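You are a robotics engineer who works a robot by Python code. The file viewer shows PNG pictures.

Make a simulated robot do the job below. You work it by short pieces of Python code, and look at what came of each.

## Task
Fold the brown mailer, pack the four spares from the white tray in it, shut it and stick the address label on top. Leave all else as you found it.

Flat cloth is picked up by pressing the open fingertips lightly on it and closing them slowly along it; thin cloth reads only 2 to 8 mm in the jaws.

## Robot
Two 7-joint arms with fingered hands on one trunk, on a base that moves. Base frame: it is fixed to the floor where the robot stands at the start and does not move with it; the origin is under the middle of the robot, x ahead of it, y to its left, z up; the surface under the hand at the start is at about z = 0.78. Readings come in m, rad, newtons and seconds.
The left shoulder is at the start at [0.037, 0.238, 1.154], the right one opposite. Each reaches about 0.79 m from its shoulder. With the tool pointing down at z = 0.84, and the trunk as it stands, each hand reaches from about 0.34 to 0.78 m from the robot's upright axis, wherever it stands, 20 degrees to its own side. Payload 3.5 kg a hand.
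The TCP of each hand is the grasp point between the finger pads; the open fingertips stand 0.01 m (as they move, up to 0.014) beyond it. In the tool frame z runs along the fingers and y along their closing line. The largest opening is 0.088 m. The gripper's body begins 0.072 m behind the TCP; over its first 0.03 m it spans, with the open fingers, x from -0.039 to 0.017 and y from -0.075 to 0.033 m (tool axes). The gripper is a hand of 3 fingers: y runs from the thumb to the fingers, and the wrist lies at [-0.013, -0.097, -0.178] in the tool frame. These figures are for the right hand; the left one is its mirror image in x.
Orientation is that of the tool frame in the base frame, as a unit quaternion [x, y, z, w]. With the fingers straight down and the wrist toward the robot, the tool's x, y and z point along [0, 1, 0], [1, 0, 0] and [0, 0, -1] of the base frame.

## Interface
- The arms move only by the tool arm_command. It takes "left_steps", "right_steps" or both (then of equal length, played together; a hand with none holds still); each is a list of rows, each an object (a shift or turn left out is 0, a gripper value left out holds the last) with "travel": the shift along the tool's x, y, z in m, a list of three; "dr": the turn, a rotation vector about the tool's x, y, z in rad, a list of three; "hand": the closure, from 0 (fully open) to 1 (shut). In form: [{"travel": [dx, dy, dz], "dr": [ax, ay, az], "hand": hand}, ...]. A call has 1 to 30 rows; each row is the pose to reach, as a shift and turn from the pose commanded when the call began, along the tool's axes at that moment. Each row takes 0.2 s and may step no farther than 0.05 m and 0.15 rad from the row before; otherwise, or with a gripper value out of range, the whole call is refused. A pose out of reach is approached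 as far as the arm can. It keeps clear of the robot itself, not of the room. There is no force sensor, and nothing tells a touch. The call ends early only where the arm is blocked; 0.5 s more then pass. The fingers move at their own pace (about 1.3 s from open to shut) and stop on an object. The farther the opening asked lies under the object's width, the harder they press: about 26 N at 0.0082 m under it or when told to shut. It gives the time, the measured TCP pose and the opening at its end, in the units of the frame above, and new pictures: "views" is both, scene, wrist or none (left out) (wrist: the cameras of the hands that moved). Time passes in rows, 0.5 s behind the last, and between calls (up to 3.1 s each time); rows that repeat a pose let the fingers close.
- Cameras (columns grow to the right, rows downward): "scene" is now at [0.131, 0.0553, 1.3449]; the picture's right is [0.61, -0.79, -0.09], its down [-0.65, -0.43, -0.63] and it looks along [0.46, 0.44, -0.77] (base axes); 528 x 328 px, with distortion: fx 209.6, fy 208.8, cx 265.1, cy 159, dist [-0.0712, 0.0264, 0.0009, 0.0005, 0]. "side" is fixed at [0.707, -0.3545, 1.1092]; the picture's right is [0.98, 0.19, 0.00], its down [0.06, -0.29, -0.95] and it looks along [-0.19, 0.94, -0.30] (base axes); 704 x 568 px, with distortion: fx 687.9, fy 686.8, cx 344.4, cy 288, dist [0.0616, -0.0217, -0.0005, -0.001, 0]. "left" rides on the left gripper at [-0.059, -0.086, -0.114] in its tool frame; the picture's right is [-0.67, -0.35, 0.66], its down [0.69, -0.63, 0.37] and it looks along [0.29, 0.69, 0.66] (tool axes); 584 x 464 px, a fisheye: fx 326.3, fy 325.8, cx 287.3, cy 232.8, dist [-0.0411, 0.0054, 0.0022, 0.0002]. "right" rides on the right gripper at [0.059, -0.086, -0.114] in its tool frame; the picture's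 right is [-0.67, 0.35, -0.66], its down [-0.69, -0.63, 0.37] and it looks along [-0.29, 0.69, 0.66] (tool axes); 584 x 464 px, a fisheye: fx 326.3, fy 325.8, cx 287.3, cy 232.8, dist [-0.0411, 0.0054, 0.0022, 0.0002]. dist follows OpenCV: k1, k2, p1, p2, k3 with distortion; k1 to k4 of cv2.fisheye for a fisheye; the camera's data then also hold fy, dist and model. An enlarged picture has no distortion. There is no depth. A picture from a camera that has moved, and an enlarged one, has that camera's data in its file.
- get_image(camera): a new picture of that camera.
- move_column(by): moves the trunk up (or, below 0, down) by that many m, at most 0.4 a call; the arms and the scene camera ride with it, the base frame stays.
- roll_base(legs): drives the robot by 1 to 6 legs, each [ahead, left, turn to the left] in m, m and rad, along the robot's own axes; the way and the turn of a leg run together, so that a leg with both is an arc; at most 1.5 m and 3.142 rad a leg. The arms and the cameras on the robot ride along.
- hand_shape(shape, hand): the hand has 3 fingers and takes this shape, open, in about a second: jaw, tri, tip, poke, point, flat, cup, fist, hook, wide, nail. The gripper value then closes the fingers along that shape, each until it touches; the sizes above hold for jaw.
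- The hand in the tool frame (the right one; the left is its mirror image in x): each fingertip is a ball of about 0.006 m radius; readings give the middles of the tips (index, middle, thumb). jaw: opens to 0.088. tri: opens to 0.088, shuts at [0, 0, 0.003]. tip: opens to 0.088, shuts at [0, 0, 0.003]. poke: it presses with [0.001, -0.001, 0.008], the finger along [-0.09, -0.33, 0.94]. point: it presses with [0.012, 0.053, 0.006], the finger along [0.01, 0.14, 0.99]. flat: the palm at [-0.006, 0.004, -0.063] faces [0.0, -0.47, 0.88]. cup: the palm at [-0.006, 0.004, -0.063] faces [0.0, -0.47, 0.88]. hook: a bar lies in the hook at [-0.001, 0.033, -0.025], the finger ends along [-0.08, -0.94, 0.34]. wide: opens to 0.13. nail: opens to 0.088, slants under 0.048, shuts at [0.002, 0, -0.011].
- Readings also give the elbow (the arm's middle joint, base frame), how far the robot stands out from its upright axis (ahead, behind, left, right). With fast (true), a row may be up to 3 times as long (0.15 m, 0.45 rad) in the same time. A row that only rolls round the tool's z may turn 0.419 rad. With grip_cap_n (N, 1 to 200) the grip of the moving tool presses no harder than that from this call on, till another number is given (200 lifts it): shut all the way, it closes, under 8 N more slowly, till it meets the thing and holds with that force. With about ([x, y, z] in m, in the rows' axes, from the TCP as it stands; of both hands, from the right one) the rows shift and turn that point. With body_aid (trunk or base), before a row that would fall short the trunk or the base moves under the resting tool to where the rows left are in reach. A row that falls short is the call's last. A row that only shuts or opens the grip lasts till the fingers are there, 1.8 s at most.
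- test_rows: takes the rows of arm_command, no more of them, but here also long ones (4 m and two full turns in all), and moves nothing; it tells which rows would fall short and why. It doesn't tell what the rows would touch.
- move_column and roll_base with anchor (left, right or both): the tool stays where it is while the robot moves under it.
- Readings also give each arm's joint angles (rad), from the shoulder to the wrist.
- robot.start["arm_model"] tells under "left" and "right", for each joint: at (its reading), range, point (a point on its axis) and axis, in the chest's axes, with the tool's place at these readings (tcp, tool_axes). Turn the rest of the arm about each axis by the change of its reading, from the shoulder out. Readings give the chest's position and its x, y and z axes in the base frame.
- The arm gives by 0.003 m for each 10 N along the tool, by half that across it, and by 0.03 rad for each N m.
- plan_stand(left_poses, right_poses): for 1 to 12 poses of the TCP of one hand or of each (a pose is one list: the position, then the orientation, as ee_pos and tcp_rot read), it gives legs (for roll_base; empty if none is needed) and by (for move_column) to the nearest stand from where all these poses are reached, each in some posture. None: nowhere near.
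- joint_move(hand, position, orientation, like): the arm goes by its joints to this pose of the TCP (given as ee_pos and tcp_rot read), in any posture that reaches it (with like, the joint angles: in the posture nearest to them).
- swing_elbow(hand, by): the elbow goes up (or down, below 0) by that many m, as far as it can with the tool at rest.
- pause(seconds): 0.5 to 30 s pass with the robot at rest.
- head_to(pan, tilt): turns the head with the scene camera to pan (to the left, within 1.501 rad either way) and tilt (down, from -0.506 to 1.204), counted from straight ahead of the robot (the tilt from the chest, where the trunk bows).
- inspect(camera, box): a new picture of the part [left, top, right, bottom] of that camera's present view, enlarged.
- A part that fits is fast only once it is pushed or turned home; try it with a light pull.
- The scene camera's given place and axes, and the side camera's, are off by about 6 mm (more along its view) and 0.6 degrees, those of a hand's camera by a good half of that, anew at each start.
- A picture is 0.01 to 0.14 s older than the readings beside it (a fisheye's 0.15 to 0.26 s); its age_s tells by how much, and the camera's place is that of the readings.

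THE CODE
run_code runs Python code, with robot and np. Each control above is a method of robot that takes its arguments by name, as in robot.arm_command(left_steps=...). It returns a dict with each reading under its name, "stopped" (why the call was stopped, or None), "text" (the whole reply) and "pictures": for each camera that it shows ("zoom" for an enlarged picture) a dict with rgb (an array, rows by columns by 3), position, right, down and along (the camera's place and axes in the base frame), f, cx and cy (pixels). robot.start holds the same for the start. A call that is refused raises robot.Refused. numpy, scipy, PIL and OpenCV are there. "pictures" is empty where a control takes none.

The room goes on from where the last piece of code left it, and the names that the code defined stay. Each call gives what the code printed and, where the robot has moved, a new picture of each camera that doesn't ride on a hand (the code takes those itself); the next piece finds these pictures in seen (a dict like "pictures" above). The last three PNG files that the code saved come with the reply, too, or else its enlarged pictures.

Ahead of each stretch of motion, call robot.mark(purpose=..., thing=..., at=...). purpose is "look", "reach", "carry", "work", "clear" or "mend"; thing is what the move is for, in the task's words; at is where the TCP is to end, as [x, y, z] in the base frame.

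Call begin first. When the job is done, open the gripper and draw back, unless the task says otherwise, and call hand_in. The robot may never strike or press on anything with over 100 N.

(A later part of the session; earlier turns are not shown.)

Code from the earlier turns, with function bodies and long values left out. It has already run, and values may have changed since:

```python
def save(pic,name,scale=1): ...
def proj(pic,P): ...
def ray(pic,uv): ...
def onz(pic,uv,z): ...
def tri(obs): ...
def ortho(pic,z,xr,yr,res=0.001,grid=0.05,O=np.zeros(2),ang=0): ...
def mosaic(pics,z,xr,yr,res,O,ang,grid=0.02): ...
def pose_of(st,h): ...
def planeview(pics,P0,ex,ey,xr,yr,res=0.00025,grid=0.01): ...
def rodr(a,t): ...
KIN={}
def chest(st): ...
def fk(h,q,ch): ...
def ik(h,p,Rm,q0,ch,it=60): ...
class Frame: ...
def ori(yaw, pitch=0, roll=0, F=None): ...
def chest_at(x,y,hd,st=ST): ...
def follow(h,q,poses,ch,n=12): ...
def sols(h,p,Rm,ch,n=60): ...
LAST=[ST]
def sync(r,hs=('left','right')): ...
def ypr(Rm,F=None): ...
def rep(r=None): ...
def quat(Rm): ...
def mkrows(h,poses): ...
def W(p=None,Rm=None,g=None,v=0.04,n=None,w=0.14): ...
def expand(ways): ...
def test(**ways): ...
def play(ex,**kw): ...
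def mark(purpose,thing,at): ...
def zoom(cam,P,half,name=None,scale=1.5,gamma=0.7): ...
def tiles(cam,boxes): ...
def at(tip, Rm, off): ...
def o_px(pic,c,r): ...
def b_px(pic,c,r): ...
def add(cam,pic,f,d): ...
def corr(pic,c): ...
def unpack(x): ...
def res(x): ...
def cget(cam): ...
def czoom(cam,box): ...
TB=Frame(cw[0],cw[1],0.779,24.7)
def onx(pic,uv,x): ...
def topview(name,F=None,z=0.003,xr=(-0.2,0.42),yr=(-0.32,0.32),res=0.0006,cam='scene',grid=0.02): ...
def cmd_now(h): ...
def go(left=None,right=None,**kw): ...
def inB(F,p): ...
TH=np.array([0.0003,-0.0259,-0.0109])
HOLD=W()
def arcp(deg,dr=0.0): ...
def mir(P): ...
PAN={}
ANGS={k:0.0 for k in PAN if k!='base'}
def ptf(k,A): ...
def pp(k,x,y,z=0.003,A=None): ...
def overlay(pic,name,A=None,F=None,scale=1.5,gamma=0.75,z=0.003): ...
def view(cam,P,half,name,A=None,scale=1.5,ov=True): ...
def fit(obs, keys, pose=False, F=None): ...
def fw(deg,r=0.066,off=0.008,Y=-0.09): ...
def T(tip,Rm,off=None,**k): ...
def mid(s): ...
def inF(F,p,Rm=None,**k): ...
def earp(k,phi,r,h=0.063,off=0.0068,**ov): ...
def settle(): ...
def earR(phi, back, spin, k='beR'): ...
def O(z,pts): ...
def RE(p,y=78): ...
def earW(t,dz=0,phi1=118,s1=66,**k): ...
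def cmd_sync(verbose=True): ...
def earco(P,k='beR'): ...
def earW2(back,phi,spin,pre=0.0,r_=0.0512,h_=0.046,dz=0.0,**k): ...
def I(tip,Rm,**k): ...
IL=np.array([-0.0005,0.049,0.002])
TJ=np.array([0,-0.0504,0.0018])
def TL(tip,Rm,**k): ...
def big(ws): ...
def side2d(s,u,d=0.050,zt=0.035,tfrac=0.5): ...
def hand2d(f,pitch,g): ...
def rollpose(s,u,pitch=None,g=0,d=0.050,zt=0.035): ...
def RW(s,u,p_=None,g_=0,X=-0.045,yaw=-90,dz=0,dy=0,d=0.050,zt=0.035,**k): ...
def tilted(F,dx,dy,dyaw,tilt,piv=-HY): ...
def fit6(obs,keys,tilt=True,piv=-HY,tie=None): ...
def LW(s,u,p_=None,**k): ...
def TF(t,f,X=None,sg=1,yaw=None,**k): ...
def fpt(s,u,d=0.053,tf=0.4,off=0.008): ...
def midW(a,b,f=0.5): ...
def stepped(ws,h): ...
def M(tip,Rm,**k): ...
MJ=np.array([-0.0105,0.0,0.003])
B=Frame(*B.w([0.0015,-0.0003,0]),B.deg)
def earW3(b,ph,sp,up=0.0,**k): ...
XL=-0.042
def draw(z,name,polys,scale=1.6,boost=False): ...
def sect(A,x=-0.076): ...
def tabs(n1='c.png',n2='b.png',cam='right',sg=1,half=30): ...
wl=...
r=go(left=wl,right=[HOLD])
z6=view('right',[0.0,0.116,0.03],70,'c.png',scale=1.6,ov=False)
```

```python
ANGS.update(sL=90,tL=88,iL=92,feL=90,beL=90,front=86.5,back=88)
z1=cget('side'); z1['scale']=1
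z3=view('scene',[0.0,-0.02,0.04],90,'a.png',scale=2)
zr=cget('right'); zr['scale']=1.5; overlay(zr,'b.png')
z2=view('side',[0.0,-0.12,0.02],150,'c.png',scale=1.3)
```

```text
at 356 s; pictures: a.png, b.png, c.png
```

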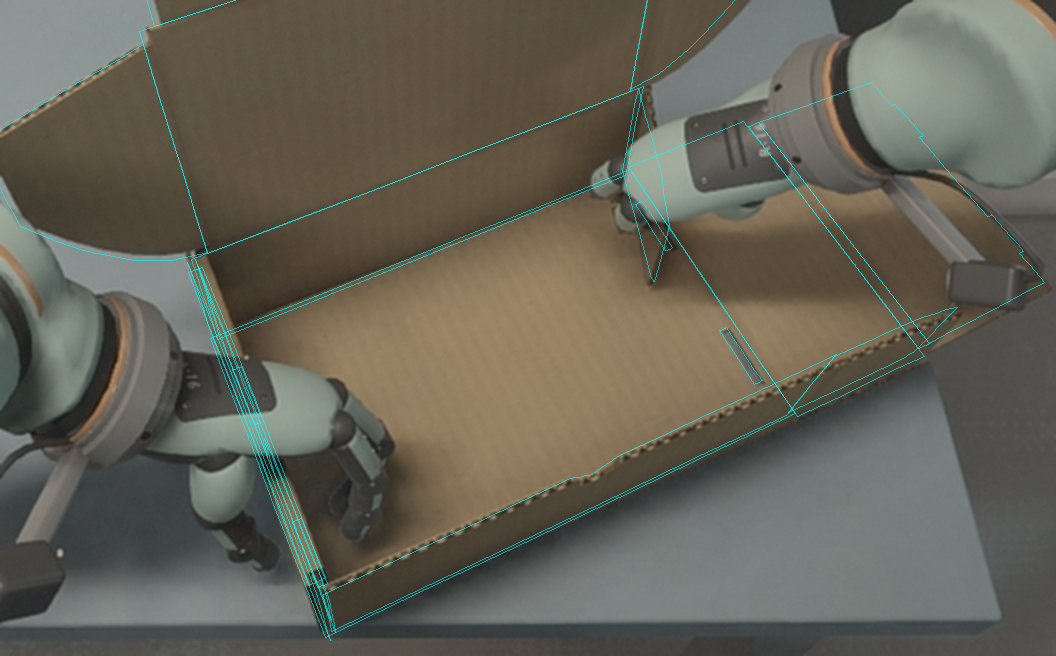

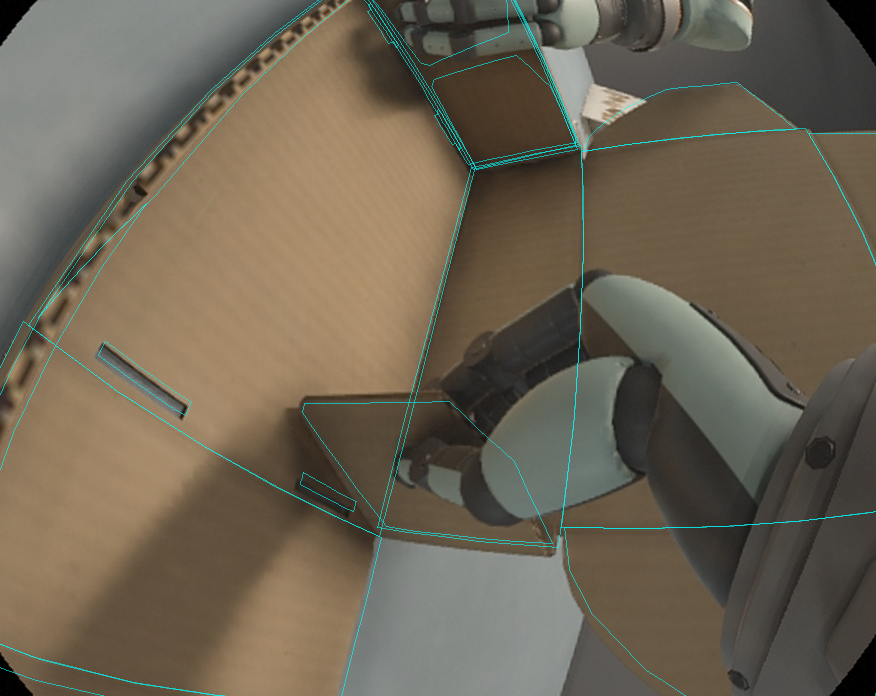

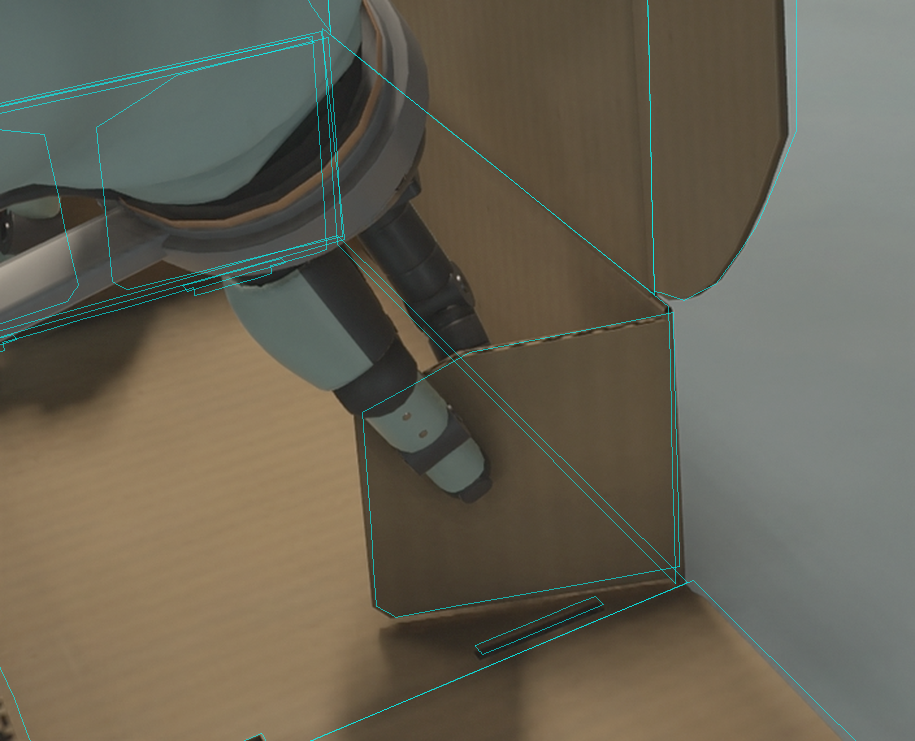

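```python
print(PAN)
sc=cget('scene'); 
overlay(sc,'a.png',scale=2.0)
sd=cget('side'); overlay(sd,'b.png',scale=1.3)
rep()
```

```text
{'base': {'par': None, 'poly': [(-0.0788, -0.1235), (0.0788, -0.1235), (0.0788, 0.1235), (-0.0788, 0.1235)]}, 'front': {'par': 'base', 'pt': (-0.0788, 0), 'ax': (0, 1, 0), 'poly': [(-0.0788, -0.12), (-0.0788, 0.12), (-0.1565, 0.12), (-0.1565, 0.011), (-0.1455, 0), (-0.1565, -0.011), (-0.1565, -0.12)]}, 'back': {'par': 'base', 'pt': (0.0788, 0), 'ax': (0, -1, 0), 'poly': [(0.0788, -0.12), (0.0788, 0.12), (0.157, 0.12), (0.157, -0.12)]}, 'lid': {'par': 'back', 'pt': (0.157, 0), 'ax': (0, -1, 0), 'poly': [(0.157, -0.1125), (0.157, 0.1125), (0.309, 0.1125), (0.309, -0.1125)]}, 'tuck': {'par': 'lid', 'pt': (0.309, 0), 'ax': (0, -1, 0), 'poly': [(0.309, -0.107), (0.309, 0.107), (0.362, 0.106), (0.376, 0.1), (0.382, 0.086), (0.382, -0.086), (0.376, -0.1), (0.362, -0.106)]}, 'beL': {'par': 'back', 'pt': (0, 0.12), 'ax': (1, 0, 0), 'poly': [(0.082, 0.12), (0.082, 0.19), (0.086, 0.1942), (0.139, 0.1942), (0.151, 0.169), (0.154, 0.12)]}, 'feL': {'par': 'front', 'pt': (0, 0.12), 'ax': (1, 0, 0), 'poly': [(-0.082, 0.12), (-0.082, 0.19), (-0.086, 0.1942), (-0.139, 0.1942), (-0.151, 0.169), (-0.154, 0.12)]}, 'sL': {'par': 'base', 'pt': (0, 0.1235), 'ax': (1, 0, 0), 'poly': [(-0.0805, 0.1235), (0.0805, 0.1235), (0.0805, 0.2), (-0.0805, 0.2)]}, 'tL': {'par': 'sL', 'pt': (0, 0.2), 'ax': (1, 0, 0), 'poly': [(-0.076, 0.2), (0.076, 0.2), (0.076, 0.2068), (-0.076, 0.2068)]}, 'iL': {'par': 'tL', 'pt': (0, 0.2068), 'ax': (1, 0, 0), 'poly': [(-0.076, 0.2068), (0.076, 0.2068), (0.073, 0.2836), (0.054, 0.2836), (0.054, 0.2865), (0.029, 0.2865), (0.029, 0.2836), (-0.029, 0.2836), (-0.029, 0.2865), (-0.054, 0.2865), (-0.054, 0.2836), (-0.073, 0.2836)]}, 'dL': {'par':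 'lid', 'pt': (0, 0.1125), 'ax': (1, 0, 0), 'poly': [(0.158, 0.1125), (0.162, 0.128), (0.173, 0.144), (0.195, 0.163), (0.2244, 0.1804), (0.2803, 0.1804), (0.302, 0.1125)]}, 'beR': {'par': 'back', 'pt': (0, -0.12), 'ax': (-1, 0, 0), 'poly': [(0.082, -0.12), (0.082, -0.19), (0.086, -0.1942), (0.139, -0.1942), (0.151, -0.169), (0.154, -0.12)]}, 'feR': {'par': 'front', 'pt': (0, -0.12), 'ax': (-1, 0, 0), 'poly': [(-0.082, -0.12), (-0.082, -0.19), (-0.086, -0.1942), (-0.139, -0.1942), (-0.151, -0.169), (-0.154, -0.12)]}, 'sR': {'par': 'base', 'pt': (0, -0.1235), 'ax': (-1, 0, 0), 'poly': [(-0.0805, -0.1235), (0.0805, -0.1235), (0.0805, -0.2), (-0.0805, -0.2)]}, 'tR': {'par': 'sR', 'pt': (0, -0.2), 'ax': (-1, 0, 0), 'poly': [(-0.076, -0.2), (0.076, -0.2), (0.076, -0.2068), (-0.076, -0.2068)]}, 'iR': {'par': 'tR', 'pt': (0, -0.2068), 'ax': (-1, 0, 0), 'poly': [(-0.076, -0.2068), (0.076, -0.2068), (0.073, -0.2836), (0.054, -0.2836), (0.054, -0.2865), (0.029, -0.2865), (0.029, -0.2836), (-0.029, -0.2836), (-0.029, -0.2865), (-0.054, -0.2865), (-0.054, -0.2836), (-0.073, -0.2836)]}, 'dR': {'par': 'lid', 'pt': (0, -0.1125), 'ax': (-1, 0, 0), 'poly': [(0.158, -0.1125), (0.162, -0.128), (0.173, -0.144), (0.195, -0.163), (0.2244, -0.1804), (0.2803, -0.1804), (0.302, -0.1125)]}}
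left B [-40.6 116.   32.3] ypr [-89.7  -0.2 -18.1] err [-0.6 -1.   0.3] [0.2 0.1 0.3] gap 0.0254 q [ 0.62  0.84 -0.9   2.18  1.46 -1.19  0.45]
    tipsB [[-46.5, 97.0, 31.5], [-33.0, 97.1, 26.8], [-41.9, 135.8, 30.0]] tool [[-5.5, 19.0, 2.6], [8.8, 19.0, 2.8], [-0.4, -19.8, 2.6]]
right B [ 31.4 -99.   49.7] ypr [ 72.    0.  -22.4] err [-0.5  2.4  3.7] [-0.1 -0.4  0.1] gap 0.0 q [ 0.87  0.98 -0.98  1.92 -2.07  0.9   2.05]
    tipsB [[28.3, -93.6, 44.3], [41.9, -99.7, 50.7], [30.1, -104.6, 48.3]] tool [[6.4, 4.2, 3.2], [-9.8, 2.6, 3.0], [0.1, -5.7, 1.5]]
at 356 s; pictures: a.png, b.png
```

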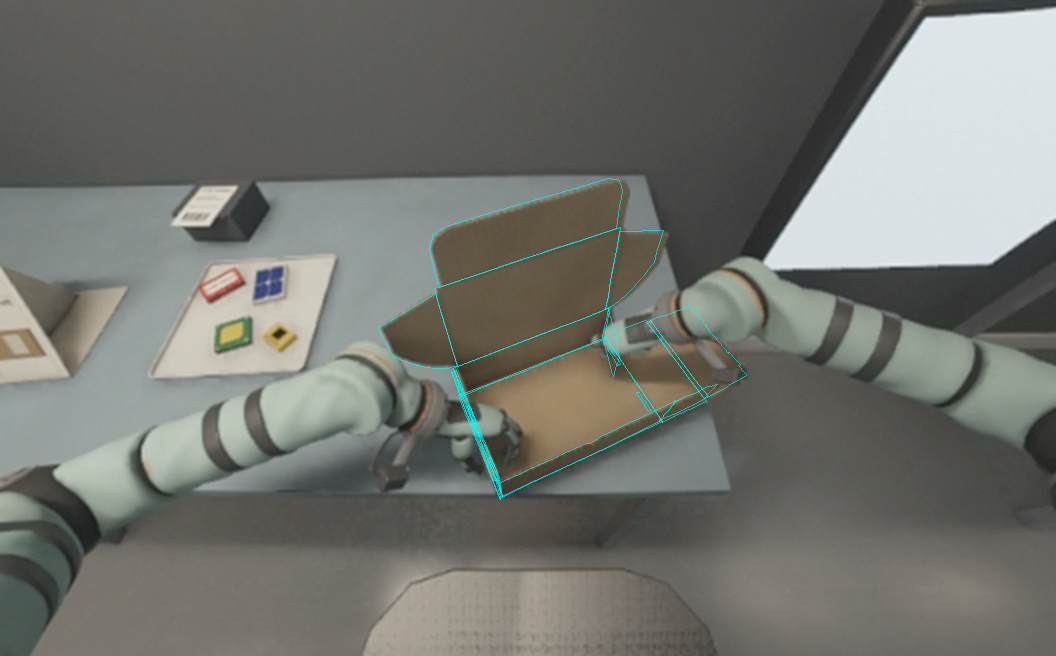

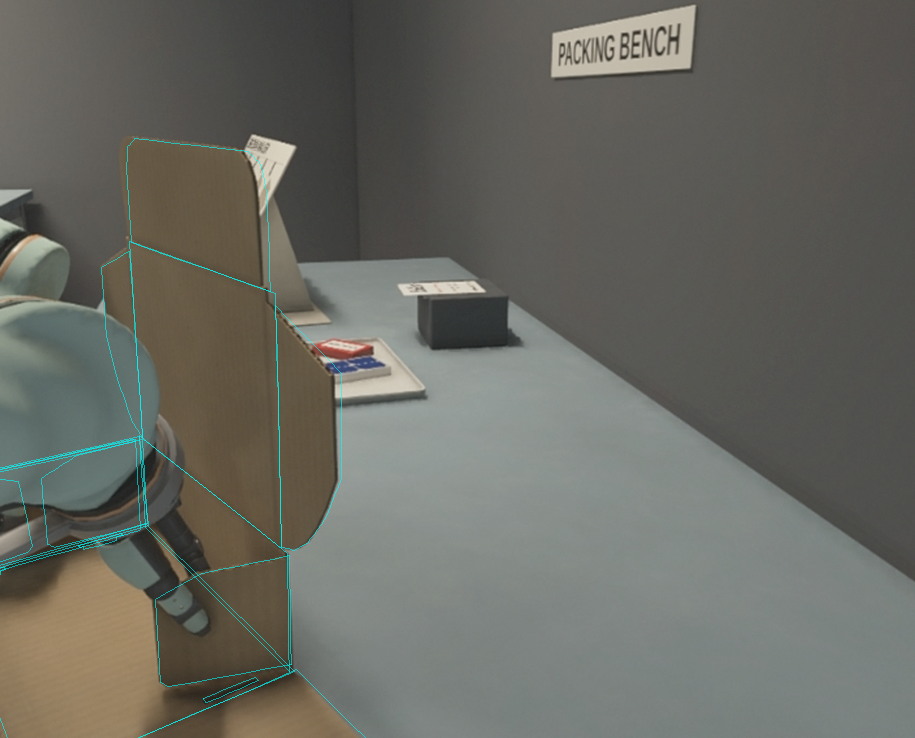

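```python
print(TH, IL, TJ, MJ, XL)
r_=cget('right'); overlay(r_,'a.png',scale=1.6)
l_=cget('left'); overlay(l_,'b.png',scale=1.6)
```

```text
[ 0.0003 -0.0259 -0.0109] [-0.0005  0.049   0.002 ] [ 0.     -0.0504  0.0018] [-0.0105  0.      0.003 ] -0.042
at 356 s; pictures: a.png, b.png
```

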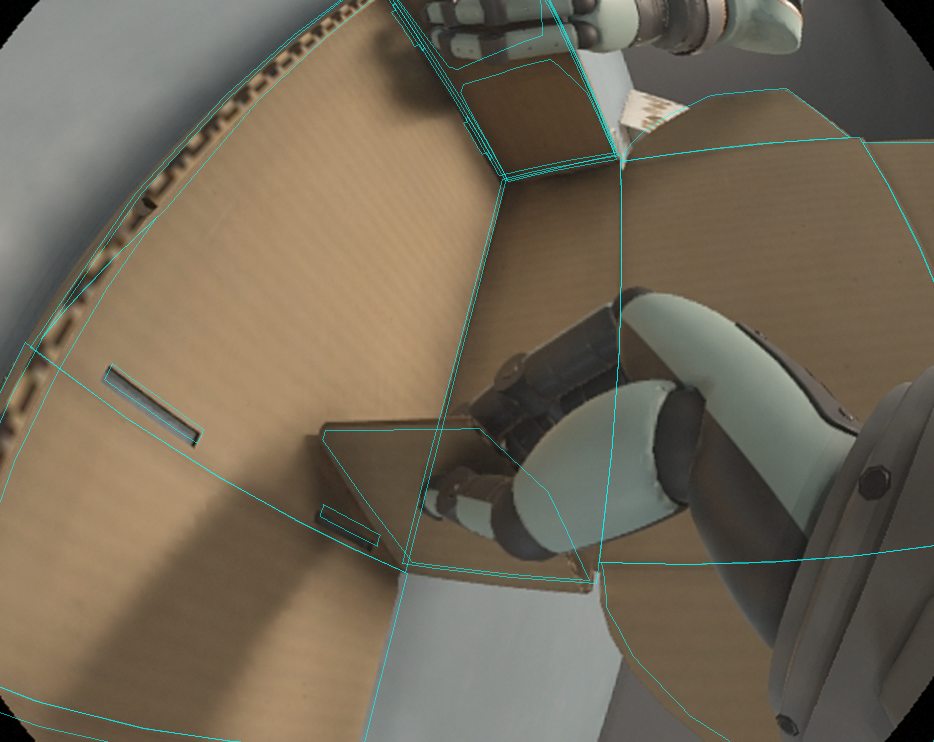

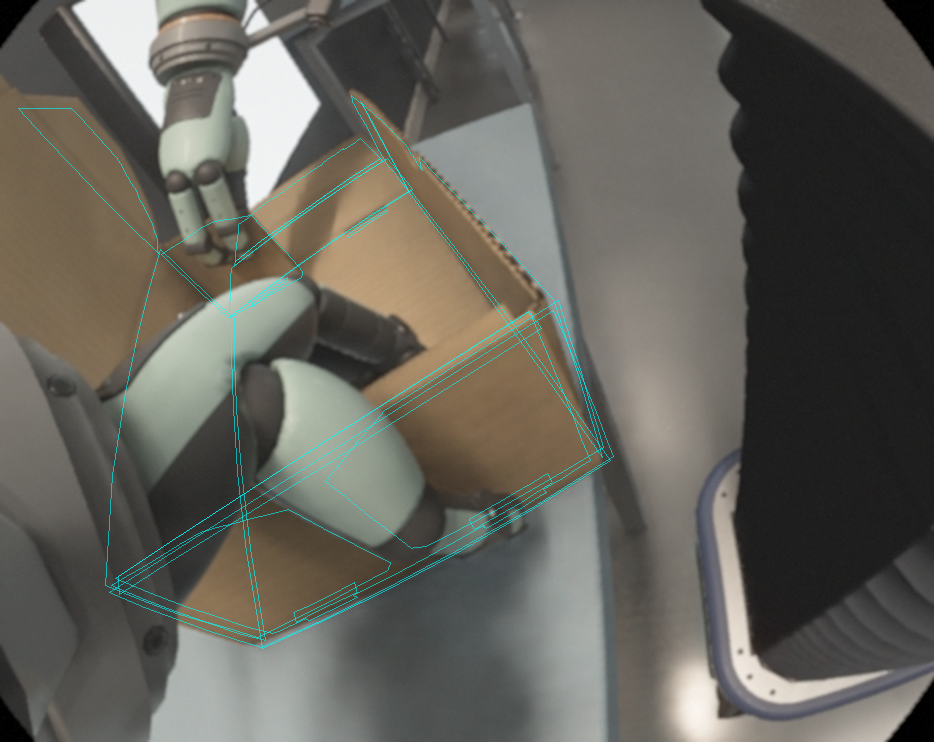

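```python
def toff(g): return np.array([0,-(0.0067+0.0437*(1-g)),0.002])
def TG(tip,Rm,g,**k): return T(tip,Rm,off=toff(g),g=g,**k)
def back_sweep():
    ws=[]
    for ph,yaw,pit,rol,g,r_,h_ in [(112,80,2,-22,0.8,0.051,0.045),(118,90,4,-21,0.6,0.053,0.043),(128,98,6,-20,0.4,0.055,0.041),(140,102,6,-20,0.4,0.055,0.04),(152,104,6,-20,0.4,0.055,0.04),(161,105,6,-20,0.4,0.055,0.04),(168,105,6,-20,0.4,0.055,0.04)]:
        ws.append(TG(earp('beR',ph,r_,h_,0.006),ori(yaw,pit,rol),g,v=0.009,w=0.1))
    return ws
bs=back_sweep()
for w in bs: print(np.round(B.b(w['p'])*1000,1))
test(right=bs)
def front_sweep():
    ws=[]
    for ph,yaw,pit,rol in [(150,103,6,-19),(125,98,8,-16),(100,92,10,-12)]:
        ws.append(TG(earp('beR',ph,0.058,0.04,0.008),ori(yaw,pit,rol),0.4,v=0.015))
    ws.append(TG([0.005,-0.15,0.05],ori(95,12,-8),0.4,v=0.02))
    ws.append(TG([-0.04,-0.19,0.065],ori(78,12,-4),0.4,v=0.025))
    ws.append(TG([-0.08,-0.212,0.06],ori(62,12,0),0.4,v=0.025))
    ws.append(TG([-0.102,-0.195,0.045],ori(55,12,0),0.4,v=0.02))
    for ph,yaw,pit,rol in [(0,55,12,0),(20,57,12,0),(40,60,12,0),(60,64,12,0),(80,70,12,2),(100,74,10,4),(120,77,8,6),(140,79,6,8),(155,80,6,10),(168,80,6,10)]:
        ws.append(TG(earp('feR',ph,0.055,0.038,0.006),ori(yaw,pit,rol),0.4,v=0.012))
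    return ws
fs=front_sweep()
for w in fs: print(np.round(B.b(w['p'])*1000,1))
test(right=big(bs[-1:]+fs))
# turn of the box
def boxF(x,y,deg): return Frame(*TB.w([x,y,0]),TB.deg+deg)
print(TB.b(B.o),B.deg-TB.deg)
for rol in (-18,-10,0,10):
    ws=[W([-0.04,0.118,0.032],ori(-90,0,rol))]
    for f in np.linspace(0,1,7)[1:]:
        F=boxF(0.115+(0.112-0.115)*f+0.02*np.sin(np.pi*f),0.22+0.06*f,24-47*f)
        ws.append(dict(W(),p=F.w([-0.04,0.118,0.032]),R=ori(-90,0,rol,F=F)))
    test(left=big(ws))
print(KIN['left']['rng'])
```

```text
[ 32.  -92.6  50.6]
[ 28.7 -77.8  49.7]
[ 25.9 -60.1  49.3]
[ 30.5 -51.3  48. ]
[ 38.1 -43.8  47.7]
[ 45.  -39.5  47.5]
[ 51.2 -36.8  47.2]
TEST rows 12 every row is in reach
right fingertips at the last pose, as now bent (base frame): [[0.44, 0.116, 0.822], [0.447, 0.129, 0.827], [0.452, 0.117, 0.824]]
[ 34.  -43.2  47.9]
[ 21.  -62.8  49.6]
[ 18.7 -87.3  51. ]
[   1.  -118.4   58.7]
[ -34.  -158.8   73.8]
[ -65.1 -183.9   68.8]
[ -83.8 -169.    53.8]
[ -70.4 -149.    47.8]
[ -52.1 -147.6   48.9]
[ -35.7 -139.4   50. ]
[ -23.4 -125.4   50.9]
[ -17.2 -107.2   51.5]
[-16.4 -87.2  50.5]
[-21.9 -67.7  49.1]
[-33.1 -50.9  47.3]
[-44.6 -41.5  46.6]
[-55.8 -35.9  45.9]
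TEST rows 18 every row is in reach
right fingertips at the last pose, as now bent (base frame): [[0.367, 0.038, 0.823], [0.38, 0.047, 0.82], [0.378, 0.034, 0.822]]
[0.11774256 0.21755121 0.        ] 24.089471897235807
TEST rows 7 every row is in reach
left fingertips at the last pose, as now bent (base frame): [[0.305, 0.256, 0.81], [0.318, 0.256, 0.806], [0.308, 0.295, 0.808]]
TEST rows 7 every row is in reach
left fingertips at the last pose, as now bent (base frame): [[0.305, 0.256, 0.809], [0.319, 0.256, 0.807], [0.309, 0.295, 0.808]]
TEST rows 7 every row is in reach
left fingertips at the last pose, as now bent (base frame): [[0.305, 0.256, 0.808], [0.319, 0.256, 0.808], [0.309, 0.295, 0.808]]
TEST rows 7 every row is in reach
left fingertips at the last pose, as now bent (base frame): [[0.306, 0.256, 0.807], [0.32, 0.256, 0.81], [0.31, 0.295, 0.808]]
[[-1.15192  2.96706]
 [-0.40143  2.56563]
 [-2.56563  2.56563]
 [ 0.03491  2.51327]
 [-2.86234  2.86234]
 [-2.86234  2.86234]
 [-3.00197  3.00197]]
at 356 s; pictures: scene, side
```

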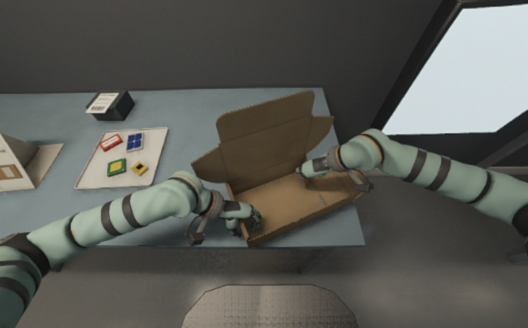

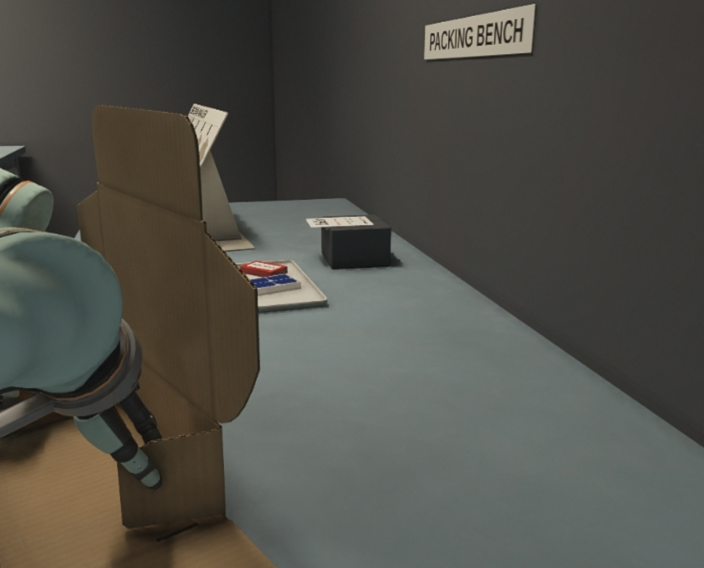

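```python
mark('reach','left wall of the mailer',[-0.03,0.118,0.034])
RL=ori(-90,0,-10)
go(left=[W([-0.03,0.118,0.034],RL,g=0.75,n=2),W(g=1.0,n=1),W(n=1)],right=[HOLD])
mark('work','hold the mailer down',[-0.031,0.118,0.025])
go(left=[W([-0.031,0.118,0.025],RL,n=2)],right=[HOLD])
mark('work','right back ear of the mailer',B.b(bs[-1]['p']))
go(left=[HOLD],right=bs)
A=dict(ANGS,beR=168)
r_=cget('right'); overlay(r_,'a.png',A,scale=1.6)
l_=cget('left'); overlay(l_,'b.png',A,scale=1.6)
z=view('scene',[0,0,0.05],110,'c.png',A,scale=1.8)
```

```text
left B [-31.  118.7  33.3] ypr [-89.7  -0.1 -10.2] err [-1.   0.7 -0.7] [0.1 0.2 0.3] gap 0.0037 q [ 0.62  0.86 -0.9   2.24  1.31 -1.23  0.5 ]
    tipsB [[-36.9, 111.6, 31.1], [-23.2, 110.5, 29.2], [-31.2, 126.7, 31.2]] tool [[-5.5, 7.1, 3.2], [8.3, 8.2, 2.7], [0.2, -8.0, 2.1]]
right B [ 31.6 -99.   49.6] ypr [ 72.    0.  -22.4] err [-0.3  2.5  3.6] [-0.1 -0.4  0.1] gap 0.0 q [ 0.87  0.98 -0.98  1.92 -2.07  0.9   2.05]
    tipsB [[28.5, -93.5, 44.2], [42.2, -99.6, 50.6], [30.3, -104.5, 48.2]] tool [[6.4, 4.2, 3.2], [-9.8, 2.6, 3.0], [0.1, -5.7, 1.5]]
left B [-30.3 119.5  31.4] ypr [-89.7   0.3 -10.2] err [0.7 1.5 6.4] [-0.3  0.2  0.3] gap 0.0034 q [ 0.61  0.85 -0.9   2.23  1.31 -1.22  0.49]
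    tipsB [[-36.3, 112.4, 29.3], [-22.8, 111.5, 27.2], [-30.6, 127.5, 29.3]] tool [[-5.5, 7.1, 3.2], [8.1, 8.0, 2.8], [0.2, -8.0, 2.1]]
right B [ 31.6 -99.   49.7] ypr [ 72.    0.  -22.4] err [-0.3  2.4  3.7] [-0.1 -0.4  0.1] gap 0.0 q [ 0.87  0.98 -0.98  1.92 -2.07  0.9   2.05]
    tipsB [[28.4, -93.6, 44.3], [42.1, -99.7, 50.7], [30.3, -104.6, 48.3]] tool [[6.4, 4.2, 3.2], [-9.8, 2.6, 3.0], [0.1, -5.7, 1.5]]
left B [-30.3 119.5  31.3] ypr [-89.7   0.2 -10.2] err [0.7 1.5 6.3] [-0.2  0.2  0.3] gap 0.0035 q [ 0.61  0.85 -0.9   2.23  1.31 -1.22  0.49]
    tipsB [[-36.3, 112.4, 29.1], [-22.8, 111.5, 27.1], [-30.6, 127.5, 29.2]] tool [[-5.5, 7.1, 3.2], [8.1, 8.0, 2.8], [0.2, -8.0, 2.1]]
right B [ 52.3 -36.1  47.1] ypr [104.6   6.2 -20.1] err [ 1.1  0.8 -0.1] [ 0.2 -0.  -0.3] gap 0.0498 q [ 1.06  0.75 -1.08  1.55 -1.57  1.24  1.11]
    tipsB [[40.2, -7.1, 45.4], [52.9, -3.0, 51.4], [60.5, -67.3, 41.1]] tool [[4.7, 30.9, 3.5], [-9.8, 31.8, 2.5], [2.0, -32.7, 2.1]]
rebased right [0.4 1.  0.3] 0.05 resid 0.9
at 361 s; pictures: scene, side, a.png, b.png, c.png
```

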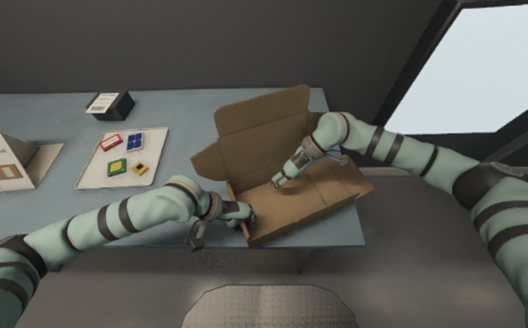

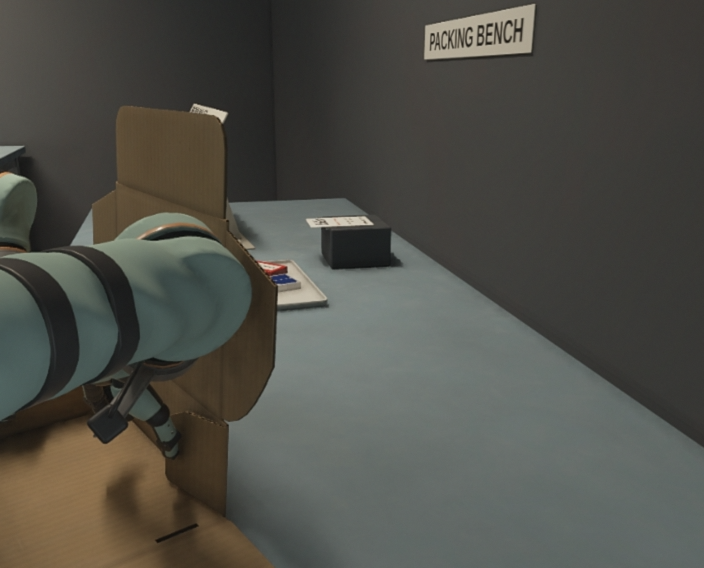

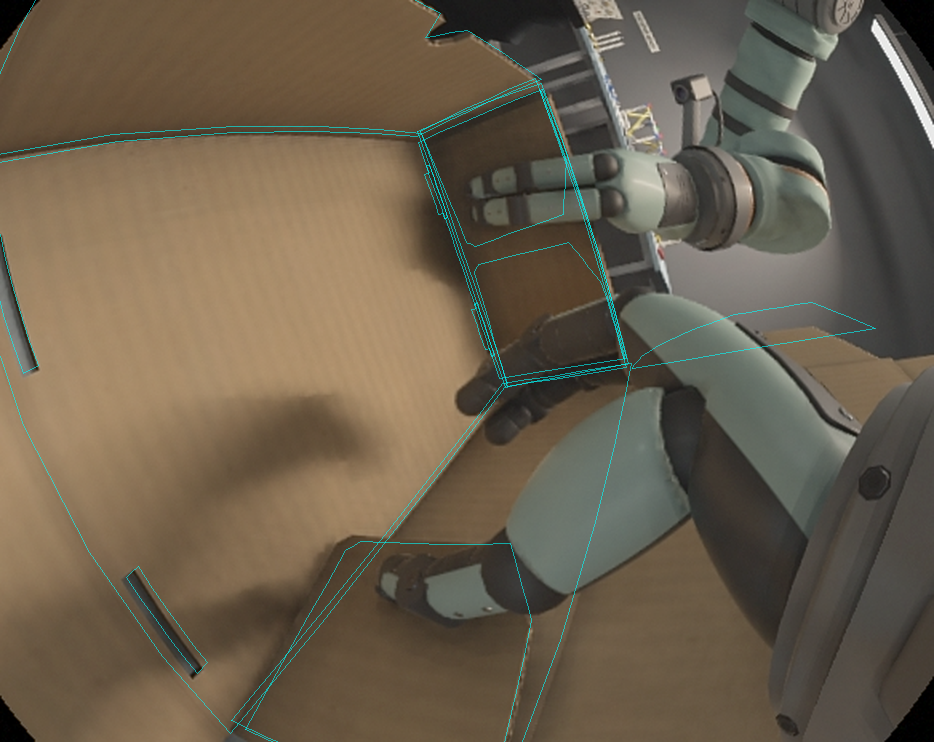

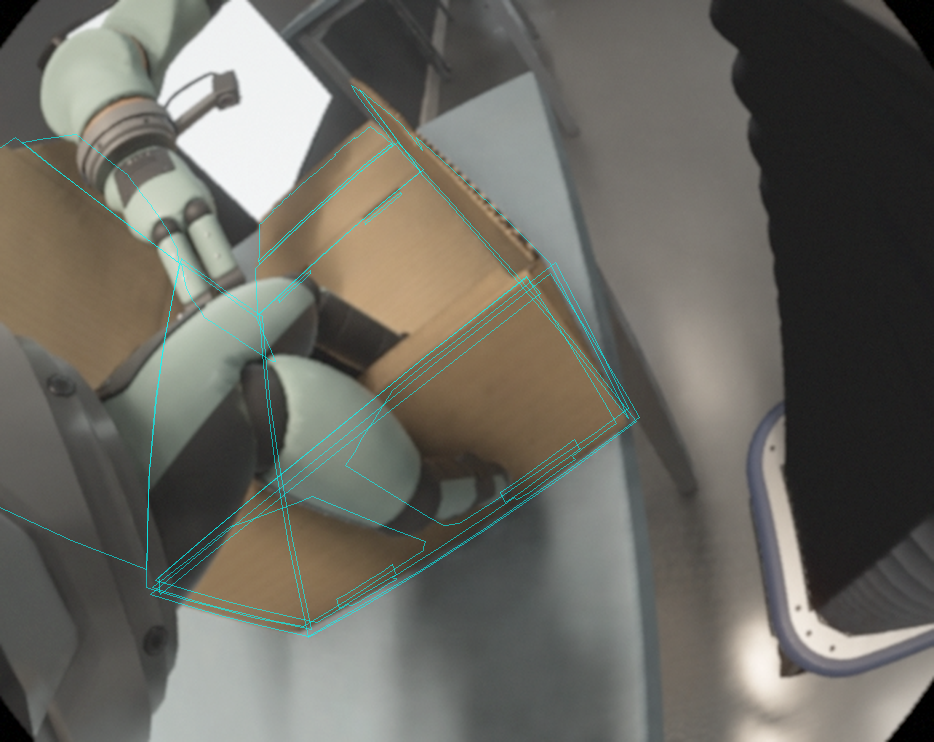

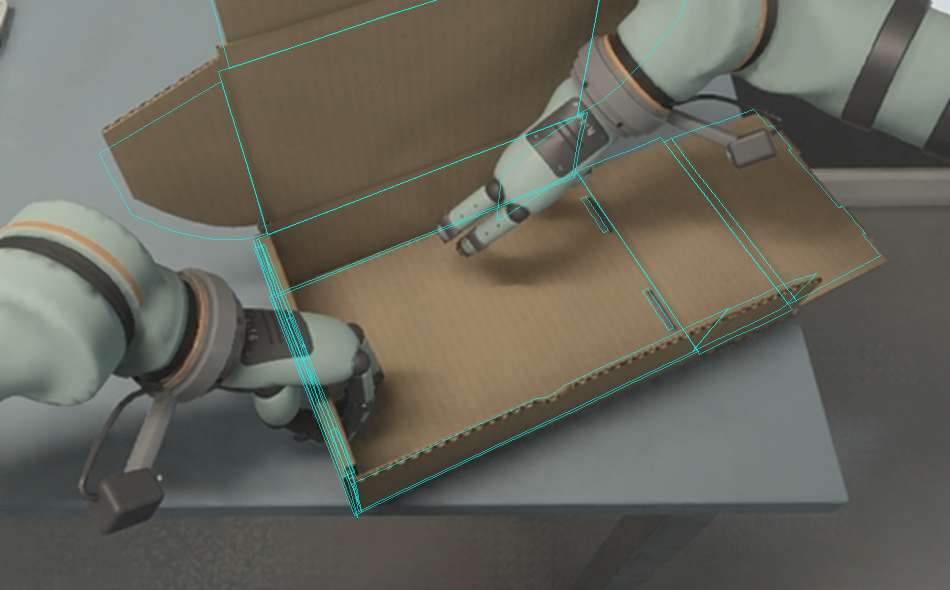

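```python
mark('work','right front ear of the mailer',B.b(fs[-1]['p']))
go(left=[HOLD],right=fs)
A=dict(ANGS,beR=88,feR=168)
r_=cget('right'); overlay(r_,'a.png',A,scale=1.6)
l_=cget('left'); overlay(l_,'b.png',A,scale=1.6)
z=view('scene',[0,0,0.05],110,'c.png',A,scale=1.8)
```

```text
left B [-29.7 117.1  30.6] ypr [-89.7   0.2 -10.2] err [ 1.3 -0.9  5.6] [-0.2  0.2  0.3] gap 0.0036 q [ 0.61  0.85 -0.9   2.23  1.31 -1.22  0.49]
    tipsB [[-35.7, 110.0, 28.4], [-22.2, 109.2, 26.4], [-29.9, 125.1, 28.5]] tool [[-5.5, 7.1, 3.2], [8.1, 8.0, 2.8], [0.2, -8.0, 2.1]]
right B [-56.3 -35.   46.1] ypr [80.   6.2 10. ] err [-0.5  0.9  0.2] [ 0.2 -0.  -0. ] gap 0.0548 q [ 1.    0.95 -1.15  1.86 -1.59  1.17  1.91]
    tipsB [[-55.5, -3.5, 46.8], [-41.1, -5.3, 45.3], [-63.1, -67.1, 39.7]] tool [[4.7, 30.9, 3.5], [-9.8, 31.8, 2.5], [0.0, -33.3, 2.9]]
at 370 s; pictures: scene, side, a.png, b.png, c.png
```

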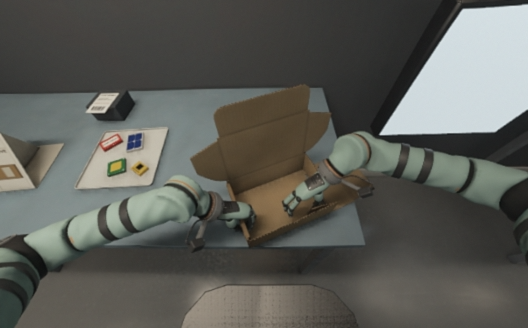

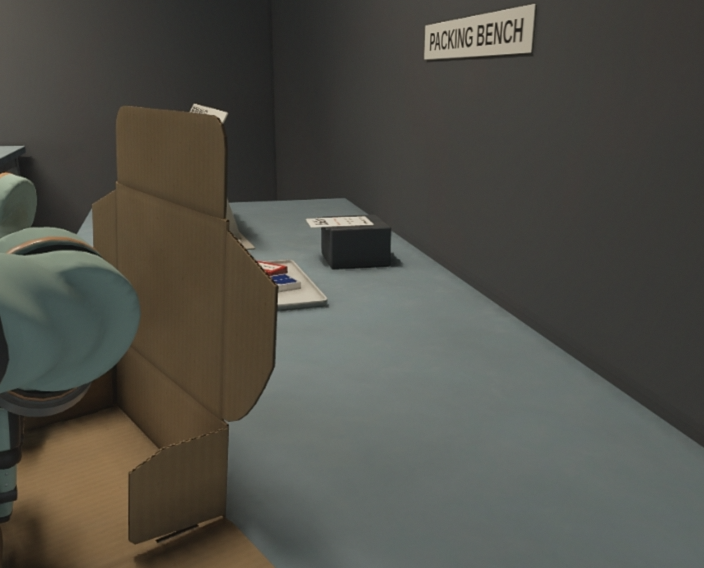

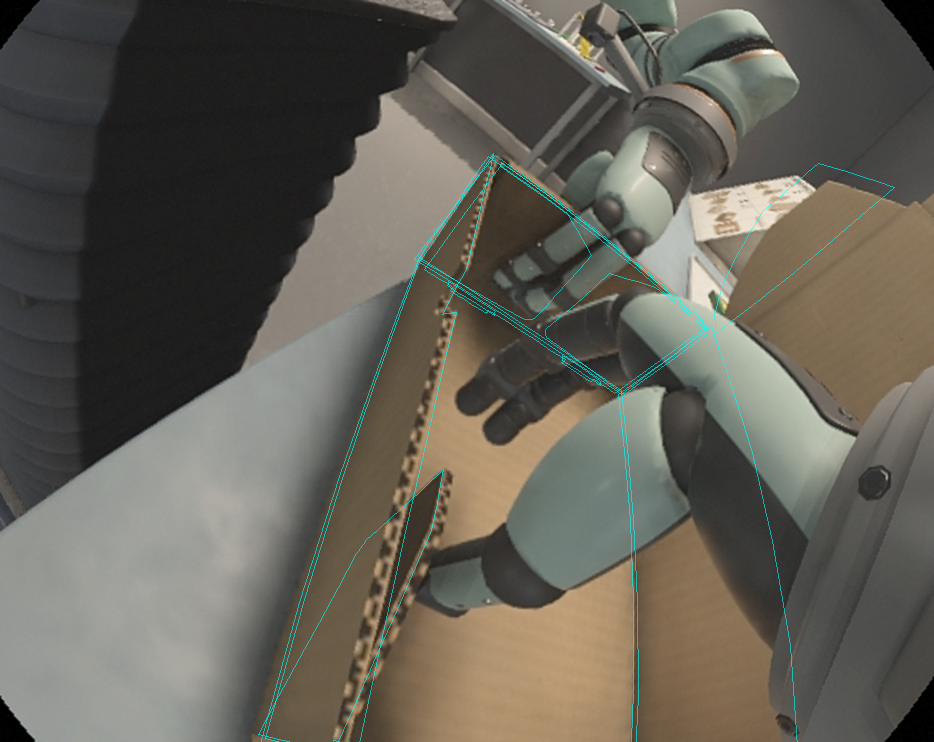

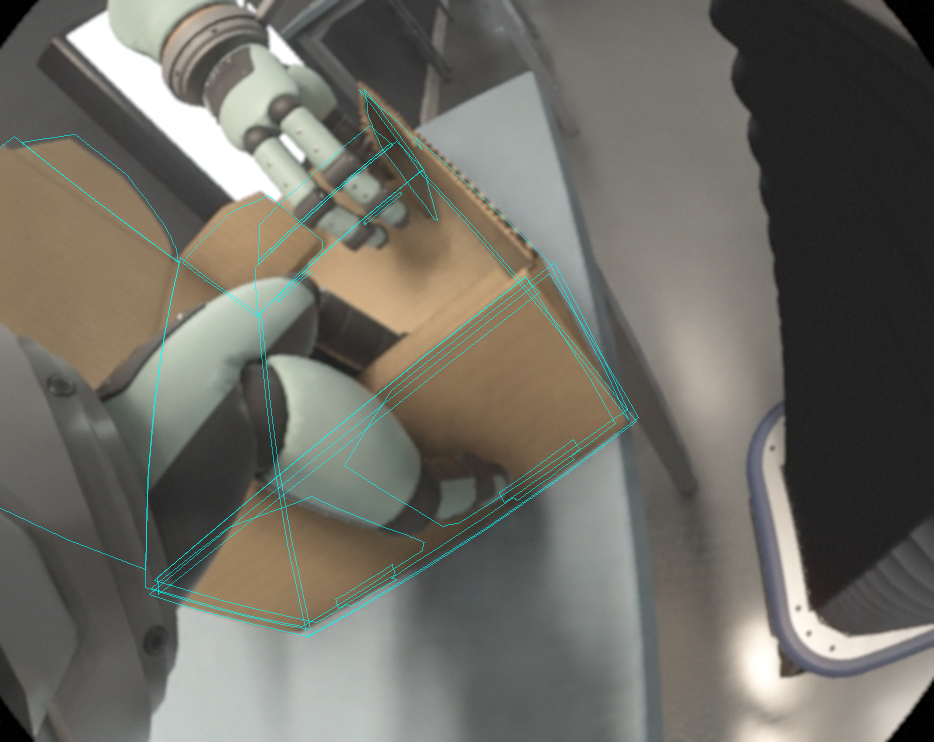

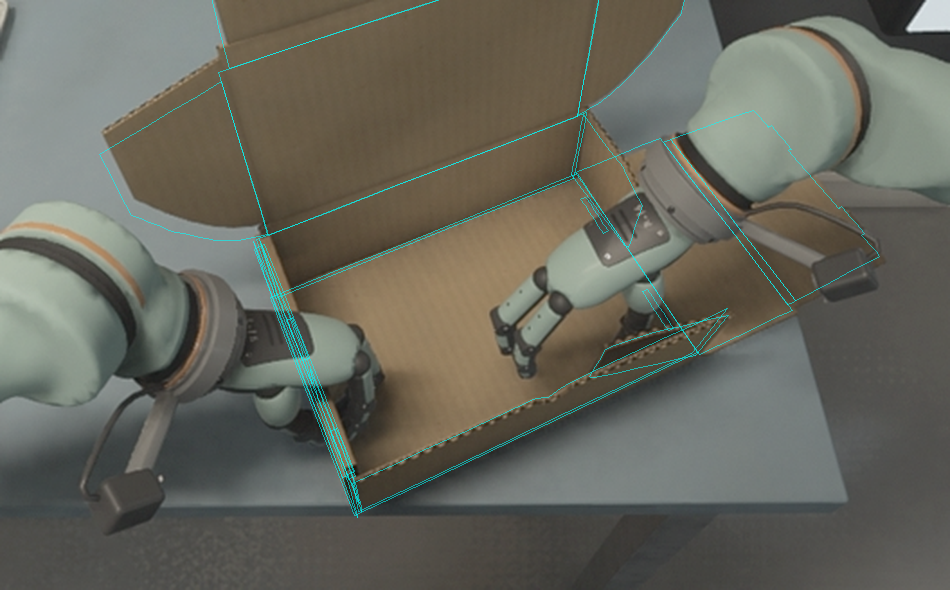

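```python
A=dict(ANGS,beR=88,feR=168,lid=-5)
z1=view('scene',[-0.05,-0.09,0.04],45,'a.png',A,scale=1.8)
z2=view('scene',[-0.01,0.11,0.04],50,'b.png',A,scale=1.8)
z3=view('side',[0.05,-0.12,0.04],110,'c.png',A,scale=1.3)
```

```text
at 370 s; pictures: a.png, b.png, c.png
```

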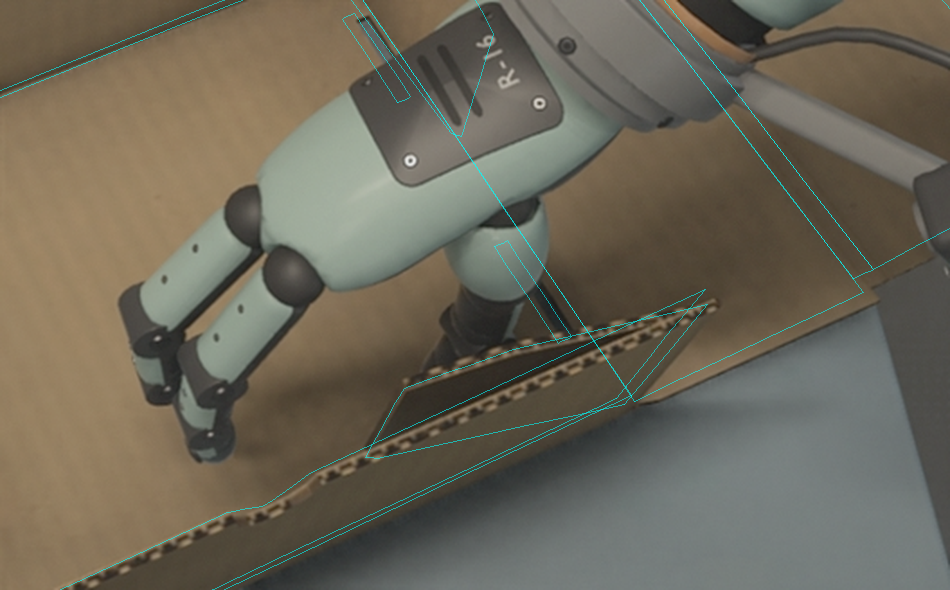

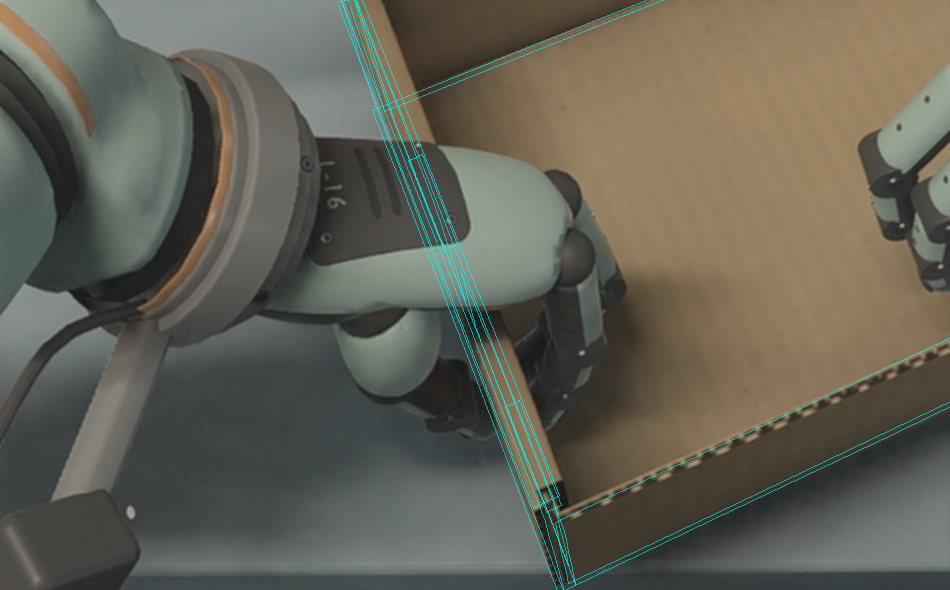

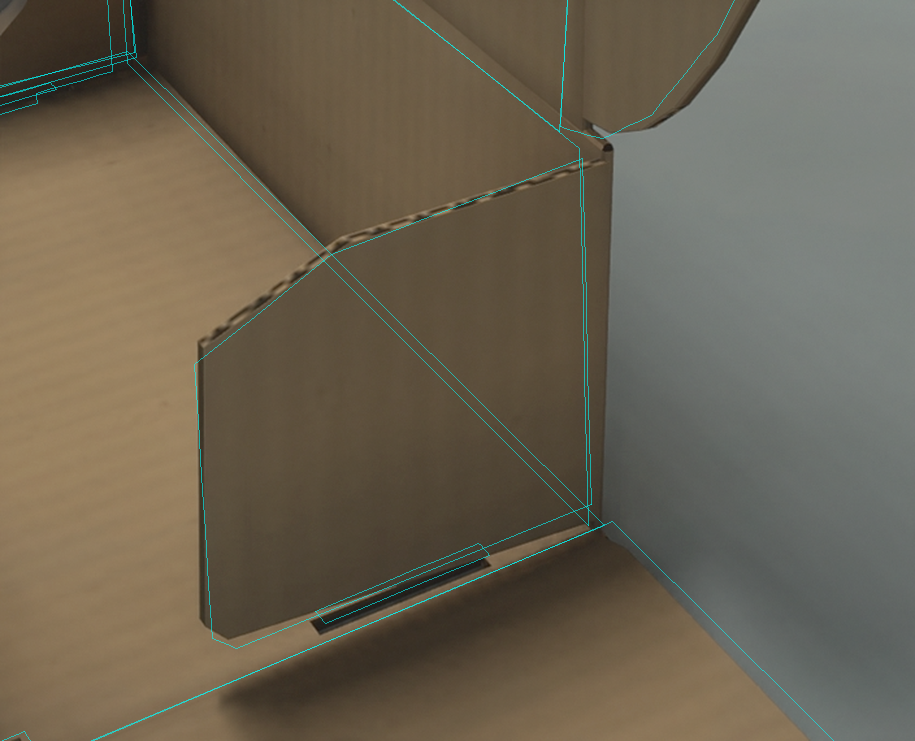

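```python
ANGS.update(beR=88,feR=168,lid=-5)
o3=O(z3,[(607,148,'back',0.157,-0.12,0.0015),(203,343,'beR',0.139,-0.1942,0.0015),(202,620,'beR',0.086,-0.1942,0.0015),(342,240,'beR',0.151,-0.169,0.0015),(311,622,'base',0.0258,-0.1142),(320,635,'base',0.0258,-0.1186),(491,566,'base',0.0578,-0.1186),(588,524,'beR',0.082,-0.1215,0.0)])
A3,G3=fit(o3,['back','beR'],pose=True)
o1=O(z1,[(357,20,'base',0.0578,-0.1142),(368,16,'base',0.0578,-0.1186),(718,303,'front',-0.1565,-0.12,0.0015),(877,298,'sR',-0.0805,-0.2),(405,383,'feR',-0.151,-0.169,0.0015)])+O(z2,[(566,515,'front',-0.1565,0.12,0.0015)])
zz=view('scene',[0.05,-0.1,0.04],45,'a.png',scale=1.8)
zz2=view('scene',[0.06,0.11,0.05],35,'b.png',scale=1.8)
A1,G1=fit(o1,['front','feR'],pose=True)
zl=view('left',[0.03,-0.1,0.04],80,'c.png',scale=1.6)
```

```text
fit {'back': np.float64(85.0), 'beR': np.float64(91.5)} pose [-1.7 -2.5 -0. ] res [-1.6  0.8 -1.8 -1.4  0.6  0.3  2.6  0.9  0.3  0.1  1.2 -0.2 -3.  -0.4
  1.8  0.1]
fit {'front': np.float64(87.8), 'feR': np.float64(168.1)} pose [ 0.4  2.5 -1.5] res [ -7.3   3.9  -6.3   3.4 -12.7   1.5  -8.6   8.6  50.2 -17.8 -19.4   0.5]
at 370 s; pictures: a.png, b.png, c.png
```

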